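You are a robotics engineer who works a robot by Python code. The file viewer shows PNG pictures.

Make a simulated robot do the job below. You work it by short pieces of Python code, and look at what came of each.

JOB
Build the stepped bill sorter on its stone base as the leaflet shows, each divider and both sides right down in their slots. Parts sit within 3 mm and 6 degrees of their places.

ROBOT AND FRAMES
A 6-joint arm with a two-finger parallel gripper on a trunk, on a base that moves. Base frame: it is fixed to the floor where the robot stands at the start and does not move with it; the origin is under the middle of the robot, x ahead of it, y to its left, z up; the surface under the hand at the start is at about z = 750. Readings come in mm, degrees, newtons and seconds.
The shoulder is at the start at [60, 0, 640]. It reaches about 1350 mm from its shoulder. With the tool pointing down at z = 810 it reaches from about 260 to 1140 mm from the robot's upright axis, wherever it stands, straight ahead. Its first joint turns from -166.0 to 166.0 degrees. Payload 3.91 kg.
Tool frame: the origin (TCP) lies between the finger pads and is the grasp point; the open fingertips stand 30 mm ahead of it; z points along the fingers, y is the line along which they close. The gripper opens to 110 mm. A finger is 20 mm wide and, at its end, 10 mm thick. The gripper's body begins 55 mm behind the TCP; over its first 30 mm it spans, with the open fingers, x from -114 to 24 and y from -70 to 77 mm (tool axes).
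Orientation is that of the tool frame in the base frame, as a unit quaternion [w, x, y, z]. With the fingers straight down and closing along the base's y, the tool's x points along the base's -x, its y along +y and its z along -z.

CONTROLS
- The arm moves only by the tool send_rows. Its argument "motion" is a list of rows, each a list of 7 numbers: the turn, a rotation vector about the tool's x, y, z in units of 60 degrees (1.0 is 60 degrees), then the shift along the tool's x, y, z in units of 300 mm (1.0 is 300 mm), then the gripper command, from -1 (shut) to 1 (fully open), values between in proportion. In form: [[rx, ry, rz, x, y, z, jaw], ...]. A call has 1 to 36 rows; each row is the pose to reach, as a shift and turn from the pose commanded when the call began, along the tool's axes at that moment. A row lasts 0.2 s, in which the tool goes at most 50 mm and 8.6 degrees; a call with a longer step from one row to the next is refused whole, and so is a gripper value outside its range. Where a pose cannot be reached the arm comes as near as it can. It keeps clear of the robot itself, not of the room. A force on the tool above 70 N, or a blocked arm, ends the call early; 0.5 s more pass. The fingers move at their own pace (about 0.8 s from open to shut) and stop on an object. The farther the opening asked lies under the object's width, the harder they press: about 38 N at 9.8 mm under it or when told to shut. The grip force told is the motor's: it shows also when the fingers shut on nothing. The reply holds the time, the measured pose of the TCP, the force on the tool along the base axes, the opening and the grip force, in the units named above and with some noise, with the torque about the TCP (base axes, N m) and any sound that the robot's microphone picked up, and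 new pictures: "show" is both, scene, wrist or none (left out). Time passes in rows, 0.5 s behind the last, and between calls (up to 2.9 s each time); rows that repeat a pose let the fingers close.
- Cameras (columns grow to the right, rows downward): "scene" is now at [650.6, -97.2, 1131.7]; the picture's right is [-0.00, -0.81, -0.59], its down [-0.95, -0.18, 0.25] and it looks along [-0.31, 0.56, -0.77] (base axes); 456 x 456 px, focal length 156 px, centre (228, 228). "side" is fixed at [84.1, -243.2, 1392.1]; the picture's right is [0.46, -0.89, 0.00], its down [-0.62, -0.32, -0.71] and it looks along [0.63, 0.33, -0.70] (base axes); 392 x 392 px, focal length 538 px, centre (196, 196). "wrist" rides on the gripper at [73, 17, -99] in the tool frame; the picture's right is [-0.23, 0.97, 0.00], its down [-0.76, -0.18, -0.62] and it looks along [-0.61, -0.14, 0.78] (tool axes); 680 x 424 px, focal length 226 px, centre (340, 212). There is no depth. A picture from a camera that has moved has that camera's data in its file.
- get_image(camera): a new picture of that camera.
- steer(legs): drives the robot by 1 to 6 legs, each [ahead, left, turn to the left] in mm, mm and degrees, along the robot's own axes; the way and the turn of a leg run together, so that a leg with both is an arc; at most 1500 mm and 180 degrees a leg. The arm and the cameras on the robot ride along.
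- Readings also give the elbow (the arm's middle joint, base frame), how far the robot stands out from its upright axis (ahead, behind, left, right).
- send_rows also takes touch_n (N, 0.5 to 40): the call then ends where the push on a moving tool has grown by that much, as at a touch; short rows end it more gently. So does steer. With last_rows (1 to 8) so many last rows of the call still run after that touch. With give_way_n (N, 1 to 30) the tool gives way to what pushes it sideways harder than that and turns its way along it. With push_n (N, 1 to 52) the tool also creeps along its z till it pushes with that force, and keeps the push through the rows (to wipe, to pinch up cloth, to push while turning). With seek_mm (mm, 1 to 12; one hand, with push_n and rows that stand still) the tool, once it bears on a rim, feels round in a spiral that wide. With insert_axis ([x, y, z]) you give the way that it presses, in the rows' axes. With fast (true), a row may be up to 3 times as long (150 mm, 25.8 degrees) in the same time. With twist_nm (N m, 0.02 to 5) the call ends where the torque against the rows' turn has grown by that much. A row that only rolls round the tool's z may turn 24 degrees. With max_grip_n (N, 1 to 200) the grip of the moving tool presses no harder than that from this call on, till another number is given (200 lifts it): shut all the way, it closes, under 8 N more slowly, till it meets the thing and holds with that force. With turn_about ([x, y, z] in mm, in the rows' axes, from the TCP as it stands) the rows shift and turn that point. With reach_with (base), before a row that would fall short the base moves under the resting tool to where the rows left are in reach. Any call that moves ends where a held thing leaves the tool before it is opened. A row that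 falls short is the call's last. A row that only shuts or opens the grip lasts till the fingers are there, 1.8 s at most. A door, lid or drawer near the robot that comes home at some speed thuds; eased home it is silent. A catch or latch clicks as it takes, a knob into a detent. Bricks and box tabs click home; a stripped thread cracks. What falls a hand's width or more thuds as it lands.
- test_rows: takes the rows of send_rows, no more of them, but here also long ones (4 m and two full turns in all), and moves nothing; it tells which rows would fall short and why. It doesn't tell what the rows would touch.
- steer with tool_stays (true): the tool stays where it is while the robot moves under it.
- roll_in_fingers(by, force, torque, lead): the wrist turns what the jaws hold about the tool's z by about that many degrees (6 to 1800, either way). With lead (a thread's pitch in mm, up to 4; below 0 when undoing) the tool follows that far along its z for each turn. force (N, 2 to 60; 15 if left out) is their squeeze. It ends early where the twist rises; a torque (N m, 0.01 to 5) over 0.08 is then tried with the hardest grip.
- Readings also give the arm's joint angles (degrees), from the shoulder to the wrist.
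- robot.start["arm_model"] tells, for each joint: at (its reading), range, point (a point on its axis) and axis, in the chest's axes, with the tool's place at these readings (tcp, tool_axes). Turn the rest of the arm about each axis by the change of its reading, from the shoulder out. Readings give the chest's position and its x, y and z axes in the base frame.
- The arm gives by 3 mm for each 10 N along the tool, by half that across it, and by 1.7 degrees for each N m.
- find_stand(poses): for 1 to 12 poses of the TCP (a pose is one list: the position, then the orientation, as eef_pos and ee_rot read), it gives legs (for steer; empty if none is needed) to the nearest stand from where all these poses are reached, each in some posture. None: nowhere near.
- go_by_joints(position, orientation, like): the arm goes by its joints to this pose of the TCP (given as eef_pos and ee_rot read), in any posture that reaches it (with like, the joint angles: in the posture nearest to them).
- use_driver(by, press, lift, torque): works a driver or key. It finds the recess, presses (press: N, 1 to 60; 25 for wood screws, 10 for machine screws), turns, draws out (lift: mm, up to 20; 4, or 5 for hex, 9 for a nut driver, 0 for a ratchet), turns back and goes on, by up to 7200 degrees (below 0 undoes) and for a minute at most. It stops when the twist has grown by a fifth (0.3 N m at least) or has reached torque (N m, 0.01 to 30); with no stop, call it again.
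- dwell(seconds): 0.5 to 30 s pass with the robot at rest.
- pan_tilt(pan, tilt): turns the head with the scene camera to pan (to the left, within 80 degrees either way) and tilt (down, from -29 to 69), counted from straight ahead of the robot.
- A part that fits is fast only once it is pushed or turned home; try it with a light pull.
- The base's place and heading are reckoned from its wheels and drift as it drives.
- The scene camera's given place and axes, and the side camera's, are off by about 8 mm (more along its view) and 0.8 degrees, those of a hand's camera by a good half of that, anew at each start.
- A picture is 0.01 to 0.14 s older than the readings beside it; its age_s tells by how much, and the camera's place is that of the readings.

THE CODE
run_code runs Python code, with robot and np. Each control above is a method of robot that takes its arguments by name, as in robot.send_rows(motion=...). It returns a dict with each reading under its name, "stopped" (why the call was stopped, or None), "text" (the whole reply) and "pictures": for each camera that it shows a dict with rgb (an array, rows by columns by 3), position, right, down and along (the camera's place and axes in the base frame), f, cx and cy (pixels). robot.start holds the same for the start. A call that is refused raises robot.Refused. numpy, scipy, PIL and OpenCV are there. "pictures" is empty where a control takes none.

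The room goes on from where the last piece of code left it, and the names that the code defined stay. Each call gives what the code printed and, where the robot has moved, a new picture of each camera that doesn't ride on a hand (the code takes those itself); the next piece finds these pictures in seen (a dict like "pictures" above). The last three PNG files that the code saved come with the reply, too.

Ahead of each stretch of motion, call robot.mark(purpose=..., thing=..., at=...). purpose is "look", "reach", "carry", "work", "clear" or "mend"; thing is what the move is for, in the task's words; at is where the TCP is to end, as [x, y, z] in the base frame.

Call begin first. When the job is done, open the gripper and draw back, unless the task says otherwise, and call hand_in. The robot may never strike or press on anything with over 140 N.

Request:
begin()

```text
The code runs in /workdir/runs/start0.
t: 0.0
eef_pos: [571.4, -157.8, 1086.0]
ee_rot: [0.0, 0.0, 1.0, 0.0]
force: [0.1, -0.1, 0.1]
moment: [0.01, 0.0, 0.02]
grip_width: 110.1
grip_force: 0.0
joint angles: [17.2, -5.7, 0.0, 94.5, 0.0, 91.1, -17.2]
elbow: [48.0, 3.7, 1233.5]
robot x, y, heading: [-1.4, 4.3, 0.1]
stands out: [690.0, 305.0, 305.0, 305.0]
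chest position: [60.3, -0.7, 639.8]
chest axes: [[1.0, 0.0, -0.0025], [0.0, 1.0, 0.0005], [0.0025, -0.0005, 1.0]]
head pan, tilt: [36.1, 17.8]
at 0 s; pictures: scene, side
```

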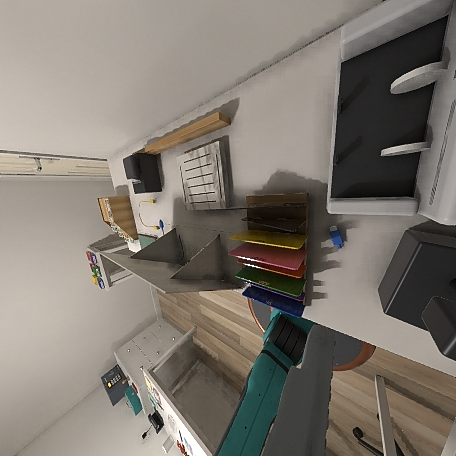

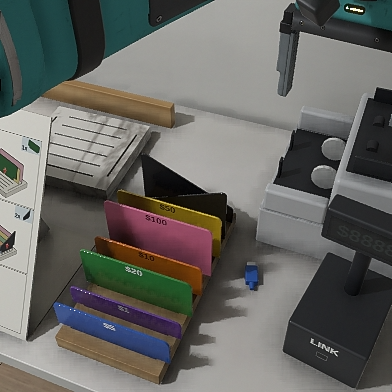

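```python
from PIL import Image
import json
print({k:(v if k not in('pictures',) else list(v.keys())) for k,v in robot.start.items()})
def save(p,name,s=2):
    im=Image.fromarray(p['rgb'].astype(np.uint8)); im=im.resize((int(im.width*s),int(im.height*s)),Image.LANCZOS); im.save(name)
P={}
for c in ['scene','side','wrist']:
    r=robot.get_image(camera=c)
    p=r['pictures'][c]; P[c]=p
    print(c,{k:v for k,v in p.items() if k!='rgb'},p['rgb'].shape)
    save(p,c+'.png',2.5 if c!='wrist' else 2)
```

```text
{'stopped': None, 'text': 't: 0.0\neef_pos: [571.4, -157.8, 1086.0]\nee_rot: [0.0, 0.0, 1.0, 0.0]\nforce: [0.1, -0.1, 0.1]\nmoment: [0.01, 0.0, 0.02]\ngrip_width: 110.1\ngrip_force: 0.0\njoint angles: [17.2, -5.7, 0.0, 94.5, 0.0, 91.1, -17.2]\nelbow: [48.0, 3.7, 1233.5]\nrobot x, y, heading: [-1.4, 4.3, 0.1]\nstands out: [690.0, 305.0, 305.0, 305.0]\nchest position: [60.3, -0.7, 639.8]\nchest axes: [[1.0, 0.0, -0.0025], [0.0, 1.0, 0.0005], [0.0025, -0.0005, 1.0]]\nhead pan, tilt: [36.1, 17.8]', 't': 0.0, 'eef_pos': [571.4, -157.8, 1086.0], 'ee_rot': [0.0, 0.0, 1.0, 0.0], 'force': [0.1, -0.1, 0.1], 'moment': [0.01, 0.0, 0.02], 'grip_width': 110.1, 'grip_force': 0.0, 'joint angles': [17.2, -5.7, 0.0, 94.5, 0.0, 91.1, -17.2], 'elbow': [48.0, 3.7, 1233.5], 'robot x, y, heading': [-1.4, 4.3, 0.1], 'stands out': [690.0, 305.0, 305.0, 305.0], 'chest position': [60.3, -0.7, 639.8], 'chest axes': [[1.0, 0.0, -0.0025], [0.0, 1.0, 0.0005], [0.0025, -0.0005, 1.0]], 'head pan, tilt': [36.1, 17.8], 'pictures': ['scene', 'wrist', 'side'], 'arm_model': {'at': [17.18, -5.7, 0.0, 94.5, 0.01, 91.11, -17.19], 'range': [[-164.0, 164.0], [-84.0, 118.0], [0.0, 0.0], [2.0, 147.0], [-164.0, 164.0], [-115.0, 115.0], [-172.0, 172.0]], 'point': [[-1.2, 0.2, -149.3], [-1.6, 0.3, 0.7], [-18.9, 5.6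, 177.6], [-15.4, 4.4, 595.1], [150.8, -47.0, 645.4], [506.2, -156.9, 654.2], [506.5, -157.0, 584.2]], 'axis': [[0.0025, -0.0005, -1.0], [0.2955, 0.9554, 0.0003], [0.0, 0.0, 0.0], [0.2955, 0.9554, 0.0003], [0.9551, -0.2954, 0.0236], [0.2955, 0.9554, 0.0005], [0.0041, -0.0007, -1.0]], 'slides': [False, False, False, False, False, False, False], 'tcp': [507.1, -157.1, 449.2], 'tool_axes': [[-1.0, -0.0002, -0.0041], [-0.0002, 1.0, -0.0007], [0.0041, -0.0007, -1.0]]}}
scene {'position': array([ 650.6,  -97.2, 1131.7]), 'right': array([-4.000e-04, -8.076e-01, -5.897e-01]), 'down': array([-0.9519, -0.1804,  0.2476]), 'along': array([-0.3064,  0.5615, -0.7687]), 'f': 155.5, 'cx': 228.0, 'cy': 228.0, 'age_s': 0.019} (456, 456, 3)
side {'position': array([  84.1, -243.2, 1392.1]), 'right': array([ 0.4614, -0.8872,  0.    ]), 'down': array([-0.6212, -0.3231, -0.7139]), 'along': array([ 0.6334,  0.3294, -0.7002]), 'f': 538.5, 'cx': 196.0, 'cy': 196.0, 'age_s': 0.037} (392, 392, 3)
wrist {'position': array([ 500.5, -140.5, 1184.4]), 'right': array([2.265e-01, 9.740e-01, 7.000e-04]), 'down': array([ 0.7629, -0.178 ,  0.6216]), 'along': array([ 0.6056, -0.1402, -0.7833]), 'f': 226.3, 'cx': 340.0, 'cy': 212.0, 'age_s': 0.024} (424, 680, 3)
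at 0 s; pictures: scene.png, side.png, wrist.png
```

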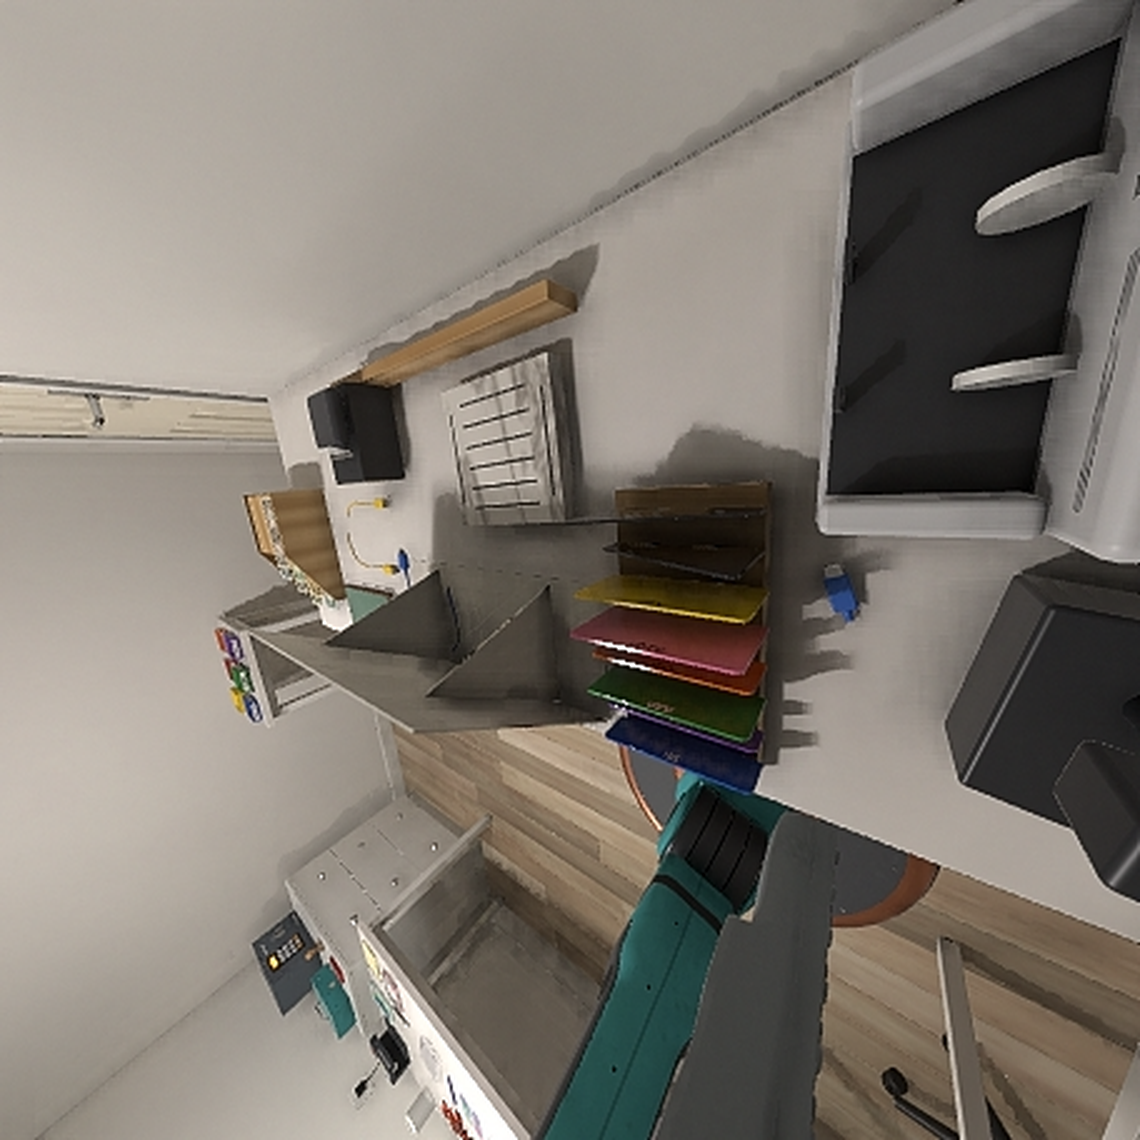

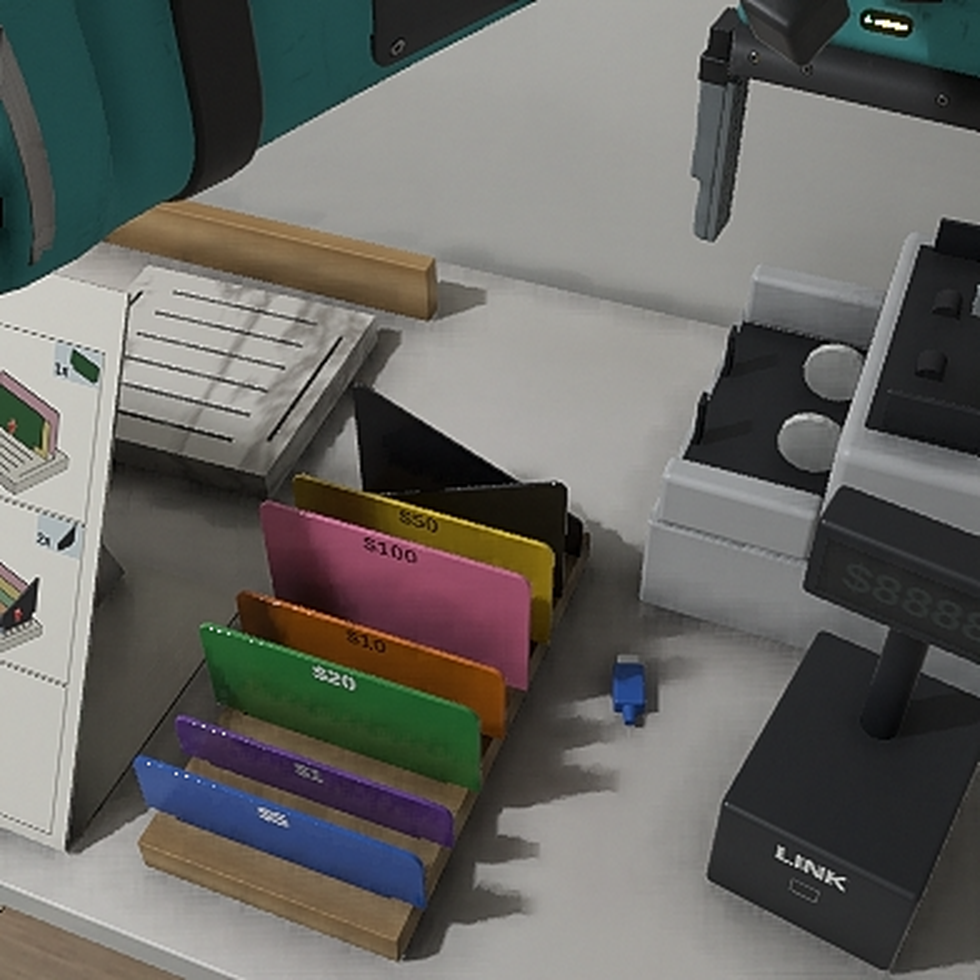

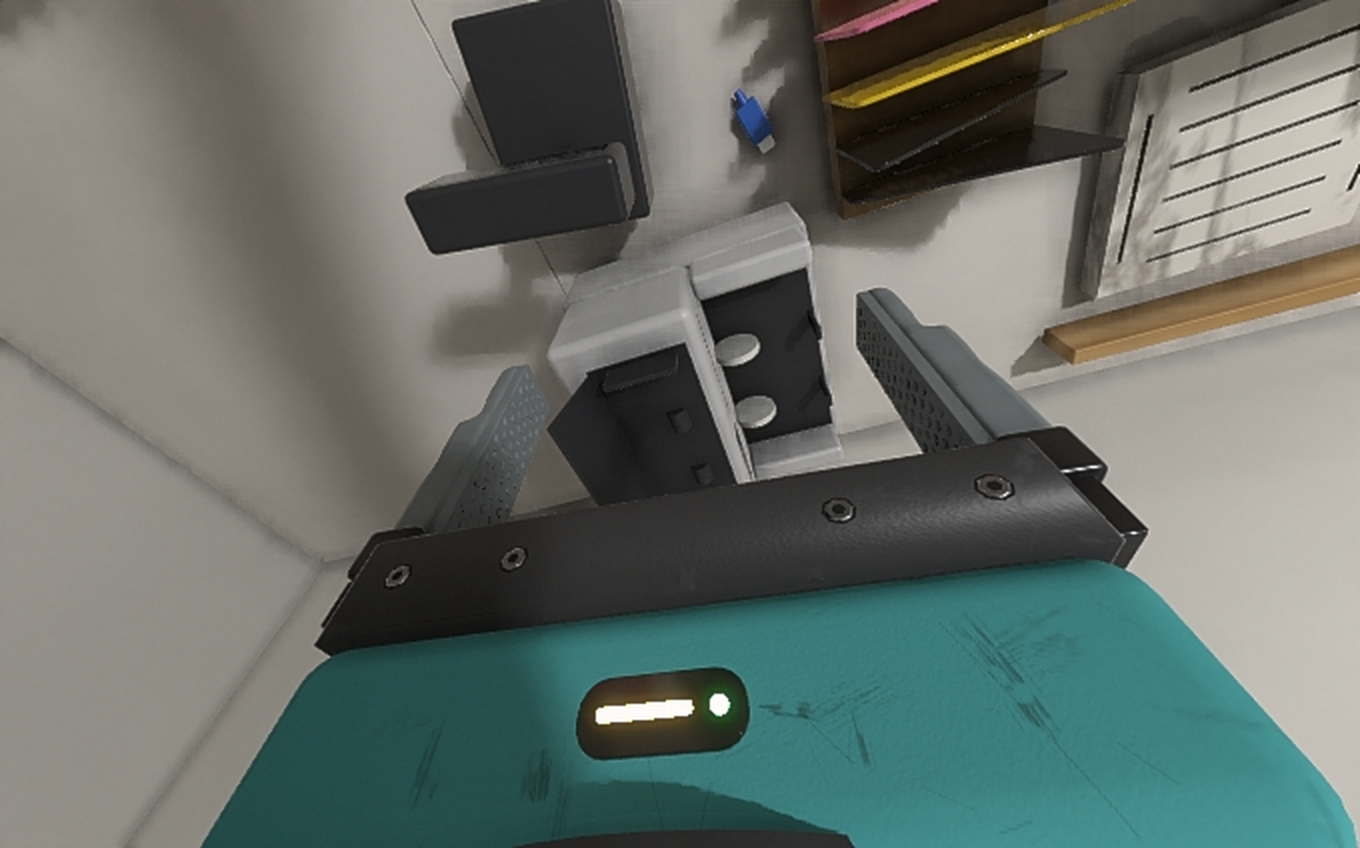

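```python
from scipy.spatial.transform import Rotation as Rot
import cv2
def ray(p,u,v):
    d=p['along']+p['right']*(u-p['cx'])/p['f']+p['down']*(v-p['cy'])/p['f']
    return np.array(p['position'],float),d/np.linalg.norm(d)
def onz(p,u,v,z):
    o,d=ray(p,u,v); return o+d*(z-o[2])/d[2]
def proj(p,X):
    d=np.array(X,float)-p['position']; 
    a=d@p['along']
    return np.stack([p['cx']+p['f']*(d@p['right'])/a,p['cy']+p['f']*(d@p['down'])/a],-1)
def tri(obs):
    A=np.zeros((3,3));b=np.zeros(3)
    for p,u,v in obs:
        o,d=ray(p,u,v); M=np.eye(3)-np.outer(d,d); A+=M;b+=M@o
    X=np.linalg.solve(A,b)
    return X,[np.round(proj(p,X)-[u,v],1) for p,u,v in obs]
def crop(p,x0,y0,x1,y1,name,s=None,gain=1.0,grid=True,gamma=1.0):
    a=p['rgb'][y0:y1,x0:x1].astype(np.float32)
    a=np.clip(255*(a*gain/255)**gamma,0,255).astype(np.uint8)
    if s is None: s=max(1,int(1200/max(x1-x0,y1-y0)))
    a=cv2.resize(a,None,fx=s,fy=s,interpolation=cv2.INTER_CUBIC)
    if grid:
        st=10 if s>=5 else 20
        for x in range((x0//st+1)*st,x1,st):
            cv2.line(a,((x-x0)*s,0),((x-x0)*s,8),(255,0,0),1); cv2.putText(a,str(x),((x-x0)*s-12,20),0,0.38,(255,0,0),1)
        for y in range((y0//st+1)*st,y1,st):
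            cv2.line(a,(0,(y-y0)*s),(8,(y-y0)*s),(255,0,0),1); cv2.putText(a,str(y),(10,(y-y0)*s+4),0,0.38,(255,0,0),1)
    Image.fromarray(a).save(name); return s
def avg(cam,n=8):
    ps=[robot.get_image(camera=cam)['pictures'][cam] for i in range(n)]
    p=dict(ps[-1]); p['rgb']=np.mean([q['rgb'].astype(np.float32) for q in ps],0)
    for k in ['position','right','down','along']: p[k]=np.mean([q[k] for q in ps],0)
    return p
np.set_printoptions(precision=2,suppress=True,linewidth=150)
S0=P['scene'];D0=P['side'];W0=P['wrist']
k=2.5
print('rack near right bottom',onz(D0,400/k,958/k,750))
print('rack near left bottom',onz(D0,143/k,865/k,750))
print('leaflet bottom right',onz(D0,68/k,850/k,750))
print('stone corner near right',tri([(D0,268/k,474/k),(S0,557/k,521/k),(W0,1118/2,73/2)]))
print('stone corner far right',tri([(D0,376/k,315/k),(S0,547/k,353/k),(W0,1095/2,297/2)]))
print('stone far left',tri([(D0,148/k,267/k),(S0,443/k,392/k)]))
print('pink TL',tri([(D0,263/k,502/k),(S0,571/k,635/k)]))
print('pink TR',tri([(D0,530/k,575/k),(S0,745/k,675/k)]))
print('blue TL',tri([(D0,136/k,757/k),(S0,605/k,737/k)]))
print('blue TR',tri([(D0,420/k,852/k),(S0,752/k,793/k)]))
print('side2 top',tri([(D0,357/k,386/k),(W0,1123/2,146/2)]))
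print('side1 top',tri([(D0,566/k,483/k),(W0,875/2,170/2)]))
print('leaflet TR',tri([(D0,128/k,294/k),(S0,413/k,732/k)]))
print('leaflet BR',tri([(D0,68/k,850/k),(S0,612/k,718/k)]))
for z in [950,1000,1050]: print('leaflet TL',onz(S0,222/k,622/k,z))
```

```text
rack near right bottom [345.85 -56.07 750.  ]
rack near left bottom [327.95  91.1  750.  ]
leaflet bottom right [316.59 132.29 750.  ]
stone corner near right (array([571.63, 164.2 , 792.24]), [array([3.6, 2.5]), array([ 1.3, -0.6]), array([11. , -3.9])])
stone corner far right (array([739.79, 183.92, 798.1 ]), [array([3.3, 2.8]), array([-3. , -0.9]), array([ 0.7, -1.4])])
stone far left (array([719.25, 376.65, 784.9 ]), [array([2.7, 5. ]), array([-3.4, -0.7])])
pink TL (array([484.02,  97.76, 874.38]), [array([3.5, 3.3]), array([-2.8, -0.1])])
pink TR (array([502.16, -53.62, 879.32]), [array([3.4, 1.4]), array([-3. , -0.2])])
blue TL (array([343.55,  84.35, 827.64]), [array([3.7, 2.9]), array([-2.1, -0.1])])
blue TR (array([363.32, -65.91, 829.37]), [array([3.6, 1.5]), array([-2.4, -0.4])])
side2 top (array([598.62, 112.9 , 868.31]), [array([1. , 1.2]), array([2.6, 0. ])])
side1 top (array([575.59, -35.82, 875.33]), [array([0.7, 0.3]), array([ 1. , -0.3])])
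leaflet TR (array([ 454.81,  134.39, 1017.11]), [array([2.8, 5.2]), array([-3.9,  0.2])])
leaflet BR (array([311.13, 115.83, 761.47]), [array([5.2, 3.8]), array([-2.6, -0.1])])
leaflet TL [ 271.47 1005.38  950.  ]
leaflet TL [ 375.8   701.97 1000.  ]
leaflet TL [ 480.13  398.56 1050.  ]
at 0 s; pictures: none, as the robot has not moved
```

```python
def q2R(q): return Rot.from_quat([q[1],q[2],q[3],q[0]]).as_matrix()
def R2q(R):
    q=Rot.from_matrix(R).as_quat(); return [q[3],q[0],q[1],q[2]]
RD=np.diag([-1.,1,-1])
def Rz(a): return Rot.from_euler('z',a,degrees=True).as_matrix()
def Ry(a): return Rot.from_euler('y',a,degrees=True).as_matrix()
def Rx(a): return Rot.from_euler('x',a,degrees=True).as_matrix()
def ori(yaw=0,fwd=0,roll=0): return Rz(yaw)@Ry(-fwd)@Rx(roll)@RD
cmd={'p':np.array(robot.start['eef_pos'],float),'R':q2R(robot.start['ee_rot']),'w':110.}
def camrel(p,pos,R):
    return R.T@(p['position']-pos), R.T@np.stack([p['right'],p['down'],p['along']],1)
WT,WR=camrel(W0,cmd['p'],cmd['R']); ST,SR=camrel(S0,cmd['p'],cmd['R'])
print(WT,WR,ST,SR)
def virt(base,T,Rc,pos,R):
    p=dict(base); p['position']=pos+R@T; M=R@Rc; p['right'],p['down'],p['along']=M[:,0],M[:,1],M[:,2]; return p
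def jaw(w): return float(np.clip(w/55.-1,-1,1))
def torows(poses):
    rows=[]
    for p,R,w in poses:
        rv=Rot.from_matrix(cmd['R'].T@R).as_rotvec(degrees=True)/60
        sh=cmd['R'].T@(np.array(p)-cmd['p'])/300
        rows.append([float(x) for x in rv]+[float(x) for x in sh]+[jaw(w)])
    return rows
LF=np.array([[314,128,750],[455,134,1017],[411,598,1017],[270,592,750.]])
out=[]
for pos,R in [(np.array([300,340,1110.]),ori(15,5)),(np.array([270,320,1090.]),ori(18,18))]:
    v=virt(W0,WT,WR,pos,R); a=W0['rgb'].astype(np.uint8).copy()
    for i in range(5):
        t=i/4; q=proj(v,[LF[0]*(1-t)+LF[3]*t,LF[1]*(1-t)+LF[2]*t]).astype(int); cv2.line(a,tuple(map(int,q[0])),tuple(map(int,q[1])),(255,0,0),1)
    for i in range(4):
        t=i/3; q=proj(v,[LF[0]*(1-t)+LF[1]*t,LF[3]*(1-t)+LF[2]*t]).astype(int); cv2.line(a,tuple(map(int,q[0])),tuple(map(int,q[1])),(255,0,0),1)
    out.append(a)
    print(robot.test_rows(motion=torows([(pos,R,110)]))['text'])
Image.fromarray(np.vstack(out)).save('a.png')
D0=avg('side',10); S0=avg('scene',10); W0=avg('wrist',10)
crop(D0,0,100,80,345,'b.png',5)
crop(D0,40,90,250,392,'c.png',4,gamma=0.7)
```

```text
[ 70.9  17.3 -98.4] [[-0.23 -0.76 -0.61]
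 [ 0.97 -0.18 -0.14]
 [-0.   -0.62  0.78]] [-79.2  60.6 -45.7] [[ 0.    0.95  0.31]
 [-0.81 -0.18  0.56]
 [ 0.59 -0.25  0.77]]
every row is in reach
every row is in reach
at 0 s; pictures: scene, side, a.png, b.png, c.png
```

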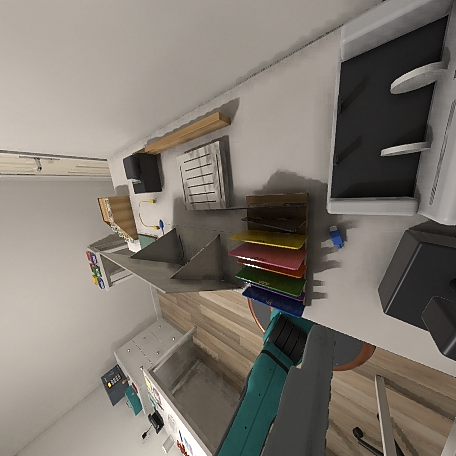

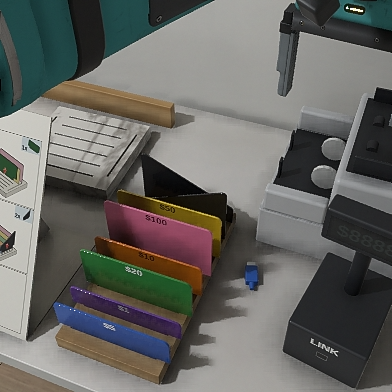

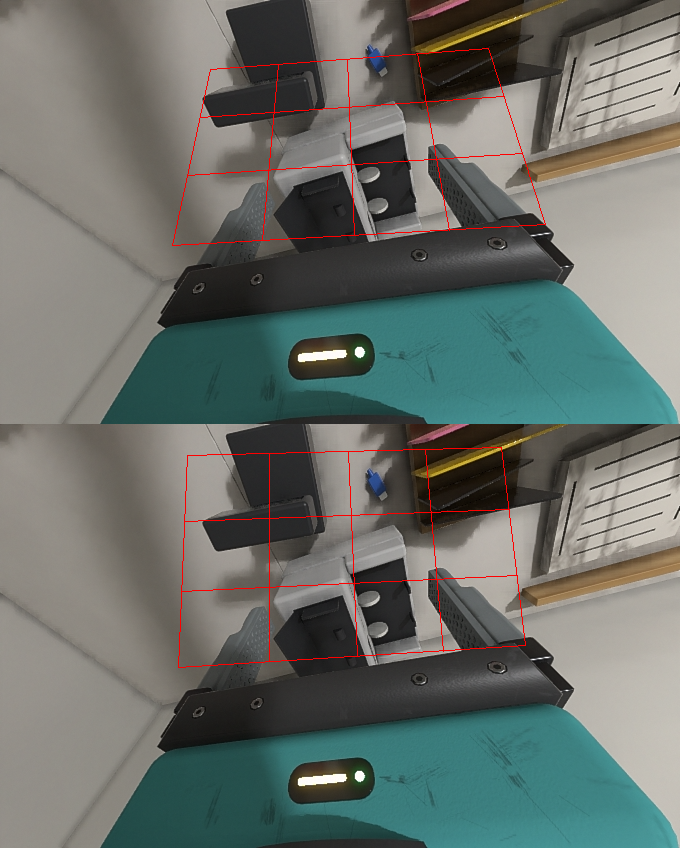

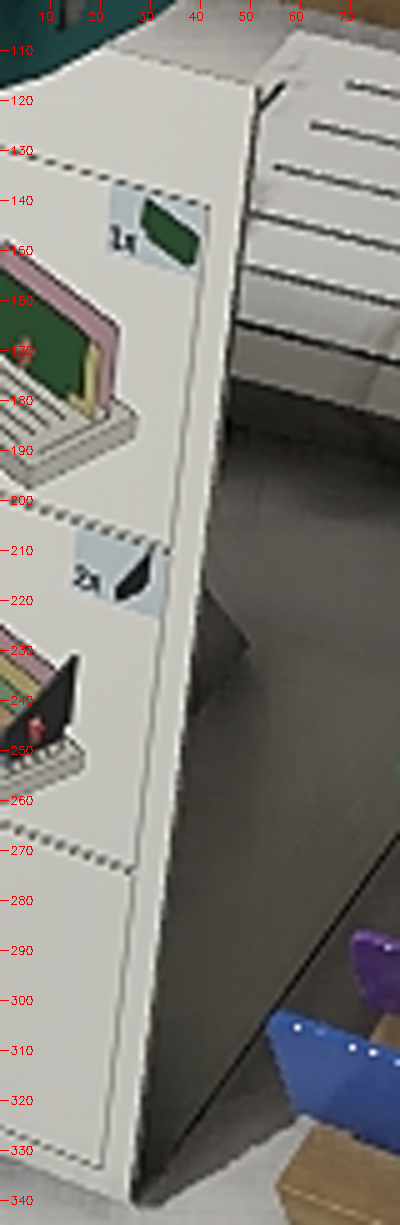

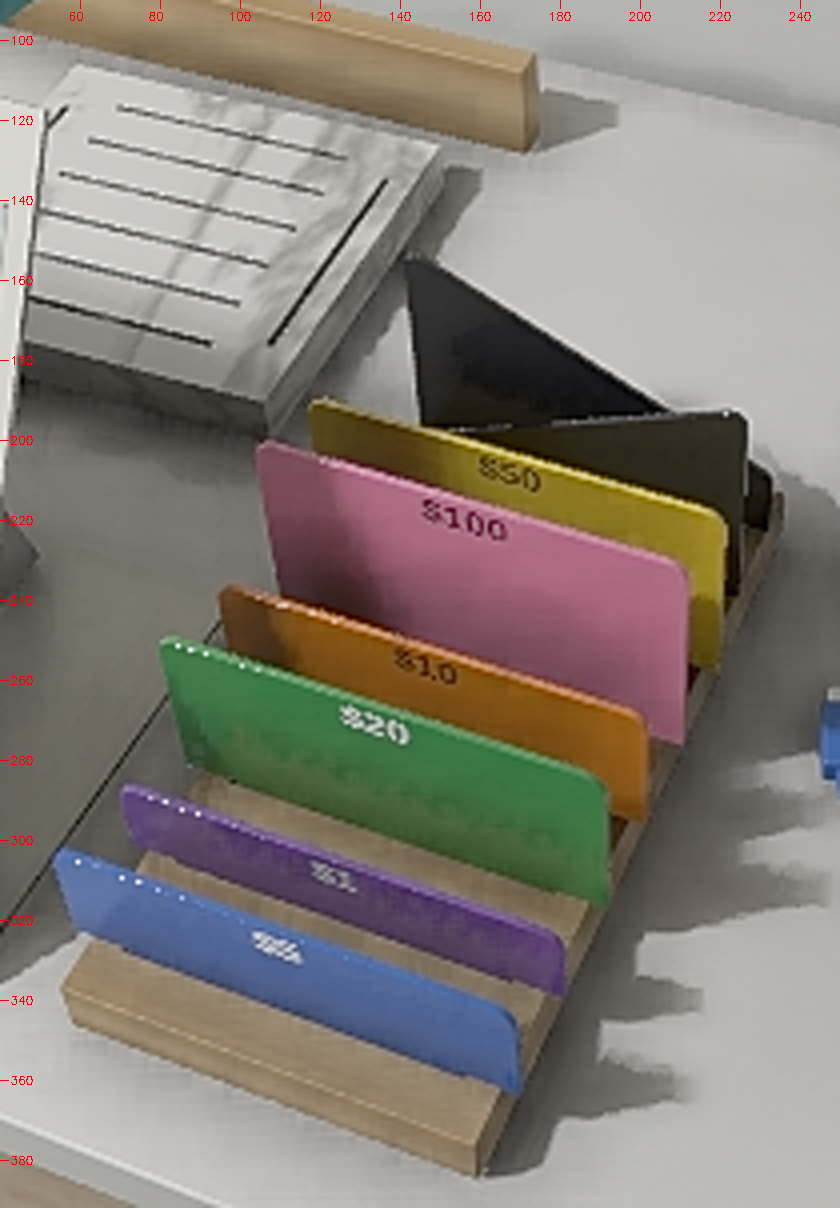

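```python
from scipy.ndimage import gaussian_filter1d
from scipy.spatial.transform import Slerp
def path(wps,vmax=42.,wmax=7.5,blend=25.,acc=14.):
    """wps: list of (pos,R,w); returns smooth rows from cmd through rounded corners"""
    pts=[(cmd['p'],cmd['R'],cmd['w'])]+[(np.array(p,float),R,w) for p,R,w in wps]
    L=[0]
    for a,b in zip(pts[:-1],pts[1:]):
        ang=np.degrees(Rot.from_matrix(a[1].T@b[1]).magnitude())
        L.append(L[-1]+max(np.linalg.norm(b[0]-a[0]),ang*vmax/wmax,0.5))
    L=np.array(L); n=int(L[-1]/0.5)+2; s=np.linspace(0,L[-1],n)
    Pp=np.stack([np.interp(s,L,[q[0][i] for q in pts]) for i in range(3)],1)
    Wd=np.interp(s,L,[q[2] for q in pts])
    Q=Slerp(L,Rot.from_matrix([q[1] for q in pts]))(s).as_quat()
    for i in range(1,n):
        if Q[i]@Q[i-1]<0: Q[i]*=-1
    if len(pts)>2 and blend>0:
        X=np.hstack([Pp,Q]); Y=X.copy(); ds=s[1]
        for i in range(n):
            h=min(int(blend/ds),i,n-1-i); Y[i]=X[i-h:i+h+1].mean(0)
        Pp,Q=Y[:,:3],Y[:,3:]
    N=1
    while True:
        st=np.array([min(vmax,acc*(i+1),acc*(N-i)) for i in range(N)])
        if st.sum()>=L[-1]: break
        N+=1
    cs=np.cumsum(st)/st.sum()*L[-1]
    out=[]
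    for c in cs:
        f=lambda A: np.array([np.interp(c,s,A[:,j]) for j in range(A.shape[1])])
        out.append((f(Pp),Rot.from_quat(f(Q)).as_matrix(),float(np.interp(c,s,Wd))))
    return out
last={}
def send(poses,quiet=False,**kw):
    r=robot.send_rows(motion=torows(poses),**kw)
    if r['stopped'] is None:
        cmd['p'],cmd['R'],cmd['w']=np.array(poses[-1][0],float),poses[-1][1],poses[-1][2]
    else:
        cmd['p'],cmd['R'],cmd['w']=np.array(r['eef_pos'],float),q2R(r['ee_rot']),poses[-1][2]
    last.clear(); last.update(r)
    if not quiet: print(r['text'])
    else: print('stop:',r['stopped'],'| t',r['t'],'pos',r['eef_pos'],'err',np.array(r['eef_pos'])-poses[-1][0],'rot err',Rot.from_matrix(q2R(r['ee_rot'])@poses[-1][1].T).as_rotvec(degrees=True),'F',r['force'],'M',r['moment'],'w',r['grip_width'],r['grip_force'],[l for l in r['text'].split('\n') if 'sound' in l.lower() or 'heard' in l.lower()])
    return r
V={'start':{'wrist':W0,'scene':S0,'side':D0,'p':cmd['p'].copy(),'R':cmd['R'].copy()}}
def snap(name,n=6):
    V[name]={c:avg(c,n) for c in ['wrist','scene','side']}
    V[name]['p']=np.array(last['eef_pos']);V[name]['R']=q2R(last['ee_rot']);V[name]['cmd']=dict(cmd)
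    return V[name]
tgt=np.array([275,325,1085.])
ps=path([([400,70,1100],ori(10,10),110),(tgt,ori(18,21),110)],blend=120)
print(len(ps),robot.test_rows(motion=torows(ps))['text'])
robot.mark(purpose='look',thing='leaflet',at=tgt.tolist())
send(ps)
v=snap('leaf',10)
for c in ['wrist','scene','side']: print(c,v[c]['position'],v[c]['along'],camrel(v[c],v['p'],v['R'])[0])
im=Image.fromarray(v['wrist']['rgb'].astype(np.uint8)).crop((150,0,560,260)).rotate(180).resize((1640,1040),Image.LANCZOS); im.save('a.png')
```

```text
16 every row is in reach
t: 4.5
eef_pos: [274.9, 325.2, 1084.0]
ee_rot: [0.178, -0.156, 0.971, 0.028]
force: [0.2, 0.8, 0.1]
moment: [-0.01, -0.04, 0.02]
grip_width: 110.1
grip_force: 0.2
joint angles: [-64.4, -24.9, 0.0, 111.4, -15.2, 79.2, 47.3]
elbow: [-32.1, -185.8, 1196.9]
joints allow a turn about the tool's z of: [120.0, -220.0]
robot x, y, heading: [-1.4, 4.3, 0.1]
stands out: [353.0, 305.0, 423.0, 305.0]
chest position: [61.4, -0.6, 638.9]
chest axes: [[1.0, 0.0, -0.001], [0.0, 1.0, 0.0], [0.001, 0.0, 1.0]]
head pan, tilt: [36.1, 17.8]
wrist [ 172.2  309.5 1150.1] [ 0.85  0.13 -0.52] [ 72.36  17.16 -98.15]
scene [ 310.5  399.9 1155.3] [-0.19  0.53 -0.83] [-78.78  59.72 -46.46]
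side [  84.1 -243.2 1392.1] [ 0.63  0.33 -0.7 ] [ 226.77 -480.46 -414.89]
at 5 s; pictures: scene, side, a.png
```

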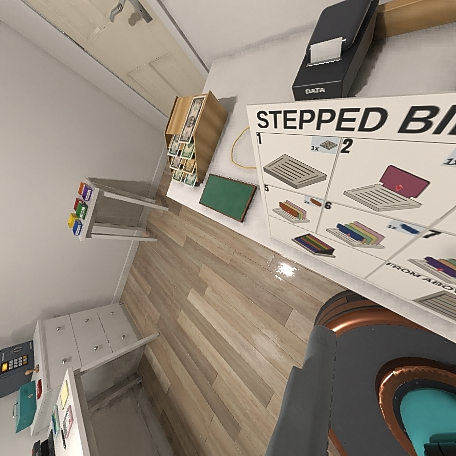

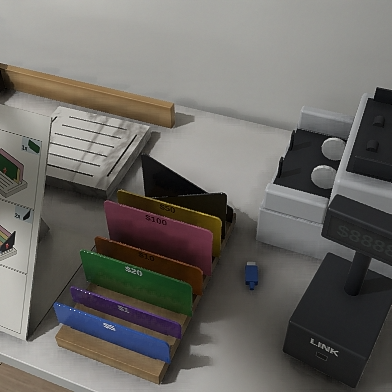

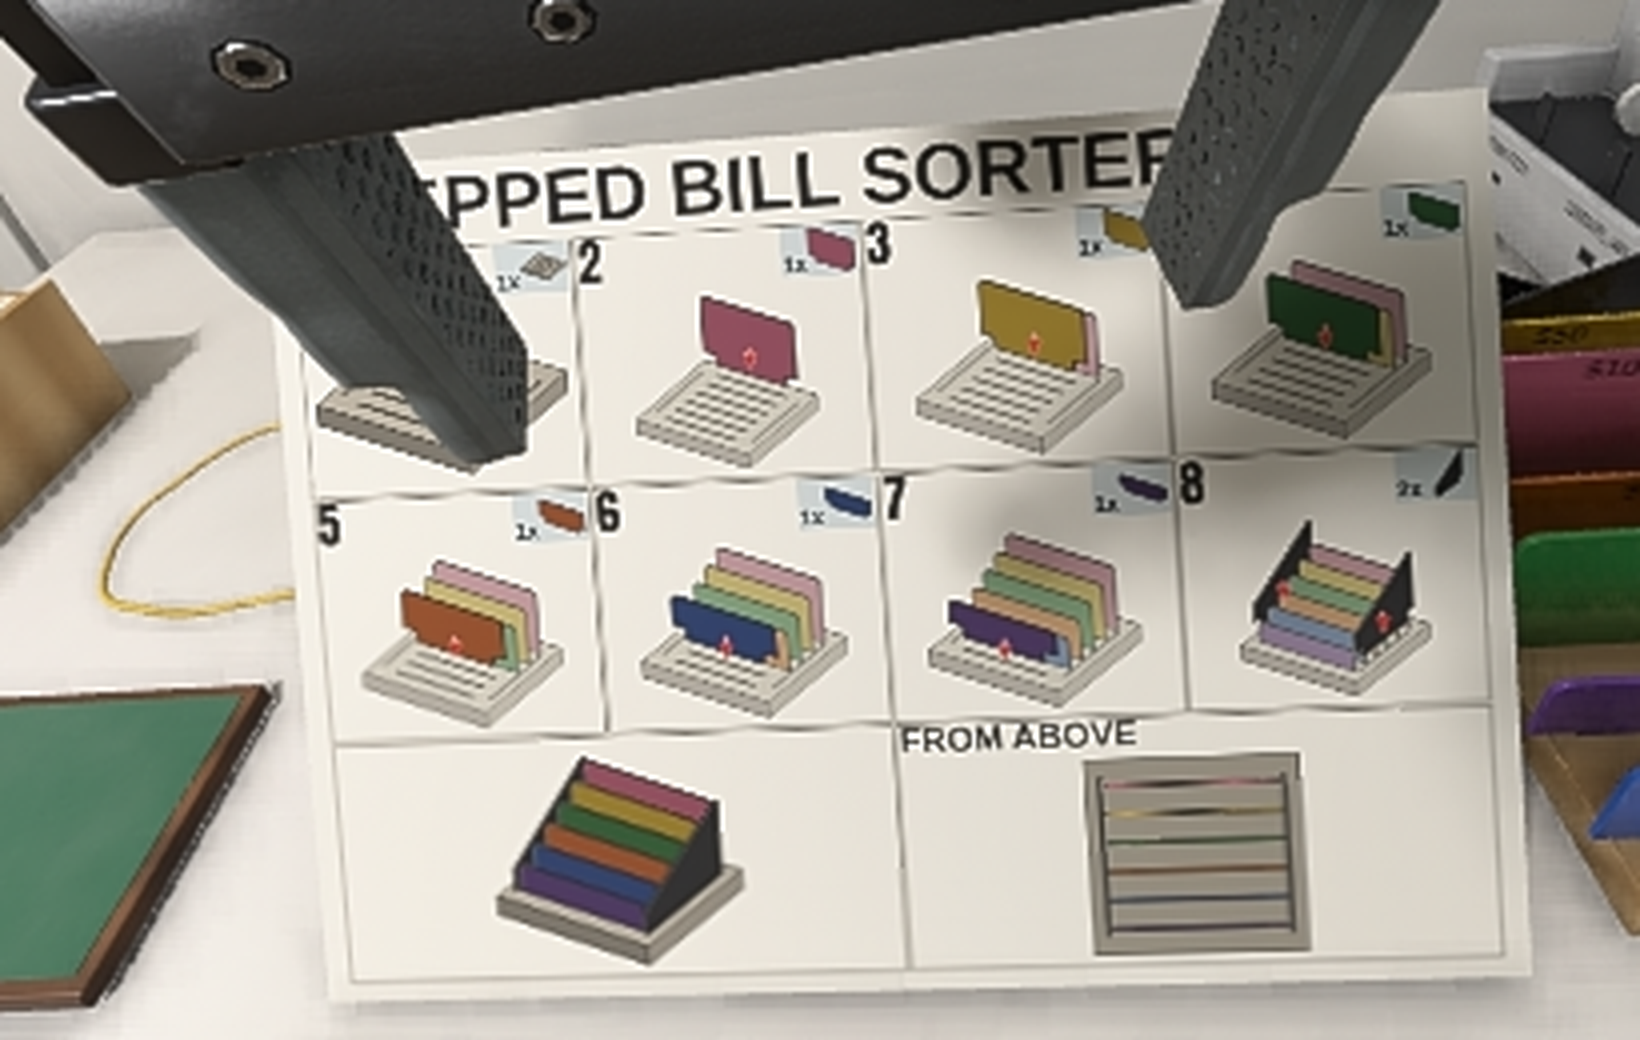

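```python
crop(D0,240,0,392,130,'a.png',8,gamma=0.7)
crop(V['leaf']['wrist'],20,0,240,250,'b.png',5,gamma=0.7)
crop(S0,160,120,350,330,'c.png',6,gamma=0.7)
am=robot.start['arm_model']; C0=np.array(robot.start['chest position']); CA=np.array(robot.start['chest axes']).T
pt=[C0+CA@np.array(q) for q in am['point']]
ax=(pt[5]-pt[4]); ax/=np.linalg.norm(ax)
for u,v in [(0,295),(100,245),(200,195),(255,160),(262,145),(380,75),(400,65),(530,2)]:
    o,d=ray(D0,u/2.5,v/2.5); n=np.cross(d,ax); n/=np.linalg.norm(n)
    t=np.linalg.lstsq(np.stack([d,-ax],1),pt[5]-o,rcond=None)[0]
    print((u,v),'radius',round(abs((pt[5]-o)@n),1),'along from wrist',round(t[1]))
```

```text
(0, 295) radius 43.8 along from wrist -361
(100, 245) radius 43.9 along from wrist -340
(200, 195) radius 43.9 along from wrist -317
(255, 160) radius 42.6 along from wrist -302
(262, 145) radius 40.6 along from wrist -299
(380, 75) radius 38.5 along from wrist -266
(400, 65) radius 38.4 along from wrist -260
(530, 2) radius 38.4 along from wrist -220
at 5 s; pictures: a.png, b.png, c.png
```

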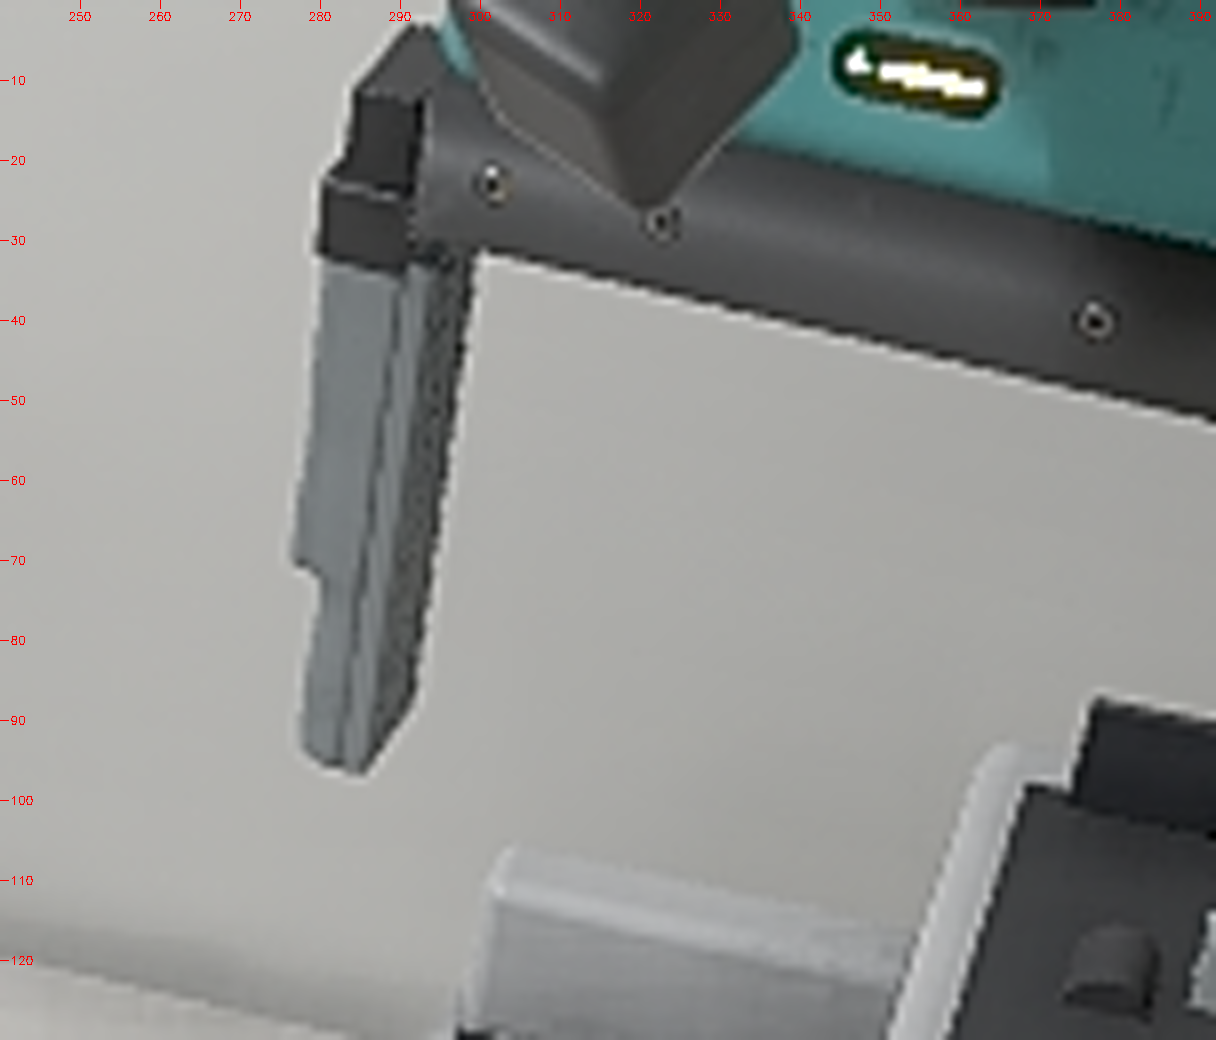

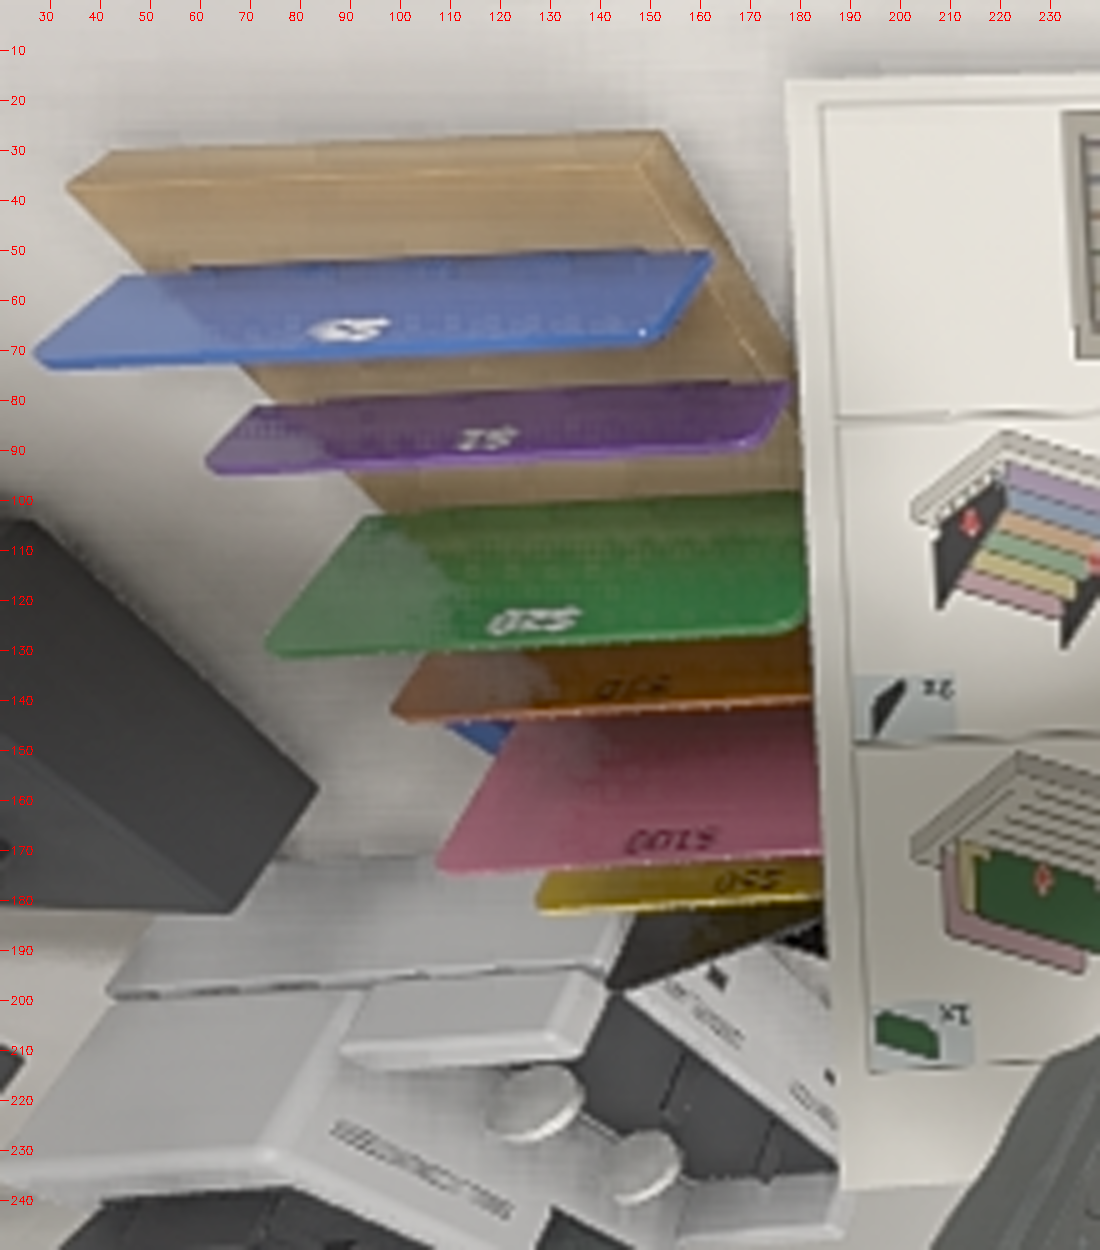

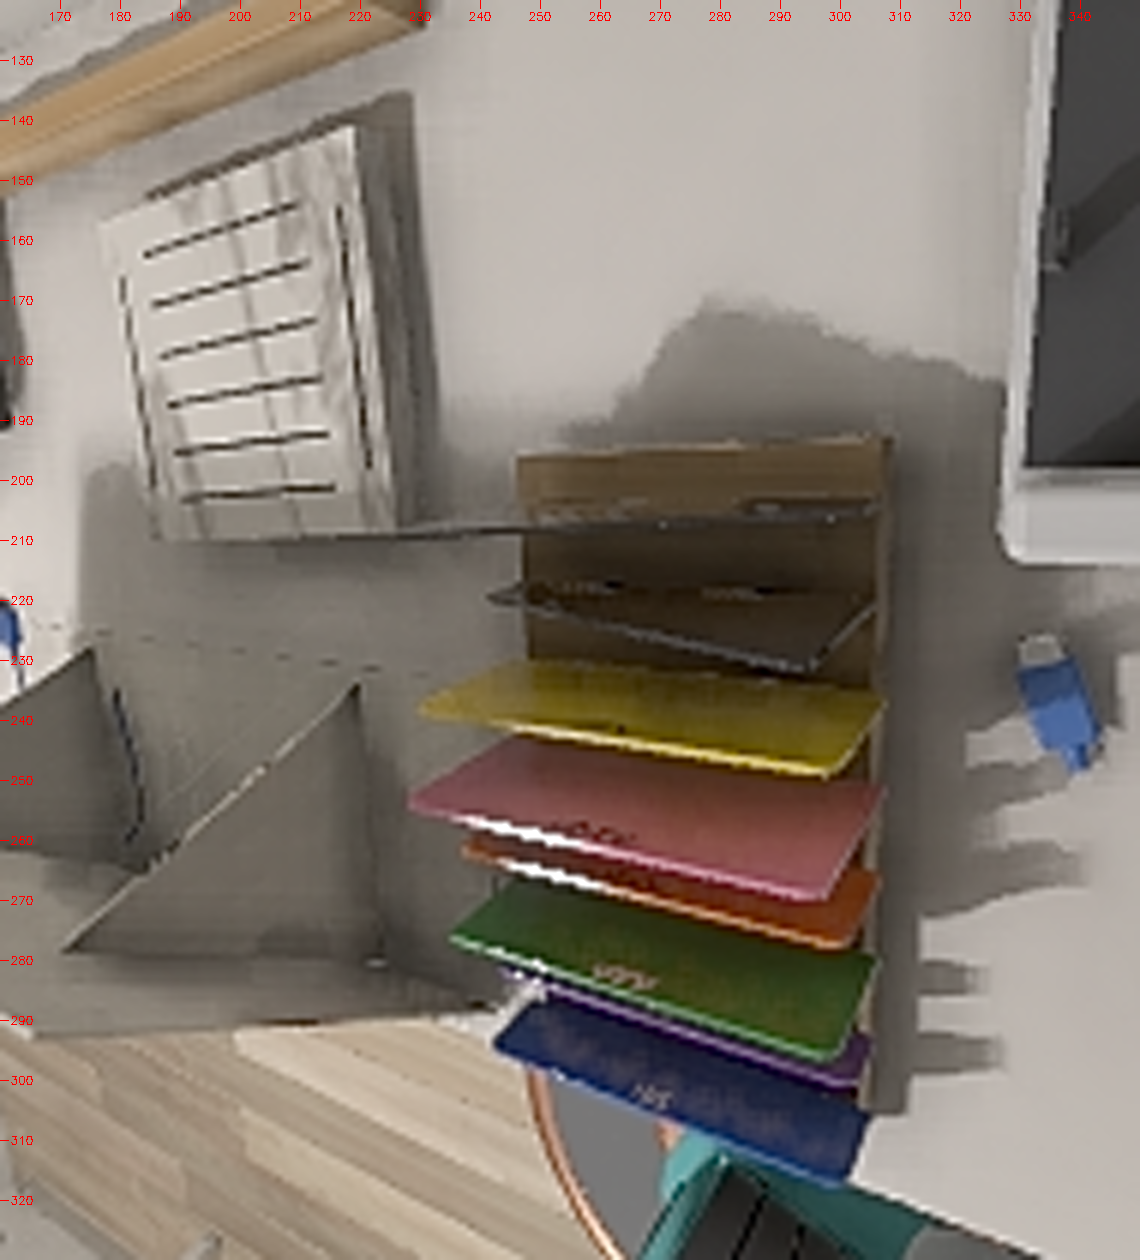

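```python
tgt=np.array([493,14,965.])
ps=path([([465,35,1075],ori(-72,2),35),(tgt,ori(-83,0),26)],blend=70)
print(len(ps),robot.test_rows(motion=torows(ps))['text'])
robot.mark(purpose='reach',thing='pink $100 divider',at=[493,14,878])
send(ps)
v=snap('pre_pink',10)
for c in ['wrist','scene']: print(c,v[c]['position'],v[c]['along'],camrel(v[c],v['p'],v['R'])[0])
crop(v['wrist'],0,0,680,424,'a.png',2,gamma=0.7)
crop(v['scene'],0,0,456,456,'b.png',3,gamma=0.7)
crop(v['side'],0,0,392,392,'c.png',3,gamma=0.7)
```

```text
17 every row is in reach
t: 8.4
eef_pos: [494.4, 15.6, 966.5]
ee_rot: [-0.002, 0.663, 0.749, 0.0]
force: [-0.1, -0.1, -0.9]
moment: [-0.02, -0.03, 0.03]
grip_width: 26.2
grip_force: 0.1
joint angles: [-2.0, -15.5, 0.0, 115.7, 0.1, 79.9, 85.1]
elbow: [-53.3, -3.5, 1223.0]
joints allow a turn about the tool's z of: [80.0, -250.0]
robot x, y, heading: [-1.4, 4.3, 0.1]
stands out: [588.0, 305.0, 305.0, 305.0]
chest position: [61.9, -0.6, 638.9]
chest axes: [[1.0, 0.0, -0.0018], [0.0, 1.0, 0.0], [0.0018, 0.0, 1.0]]
head pan, tilt: [36.1, 17.8]
wrist [ 502.6   89.6 1064.8] [-0.07 -0.62 -0.78] [ 72.75  16.86 -98.13]
scene [ 564.1  -54.7 1012.4] [ 0.52  0.37 -0.77] [-78.1   60.53 -46.29]
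at 8 s; pictures: scene, side, a.png, b.png, c.png
```

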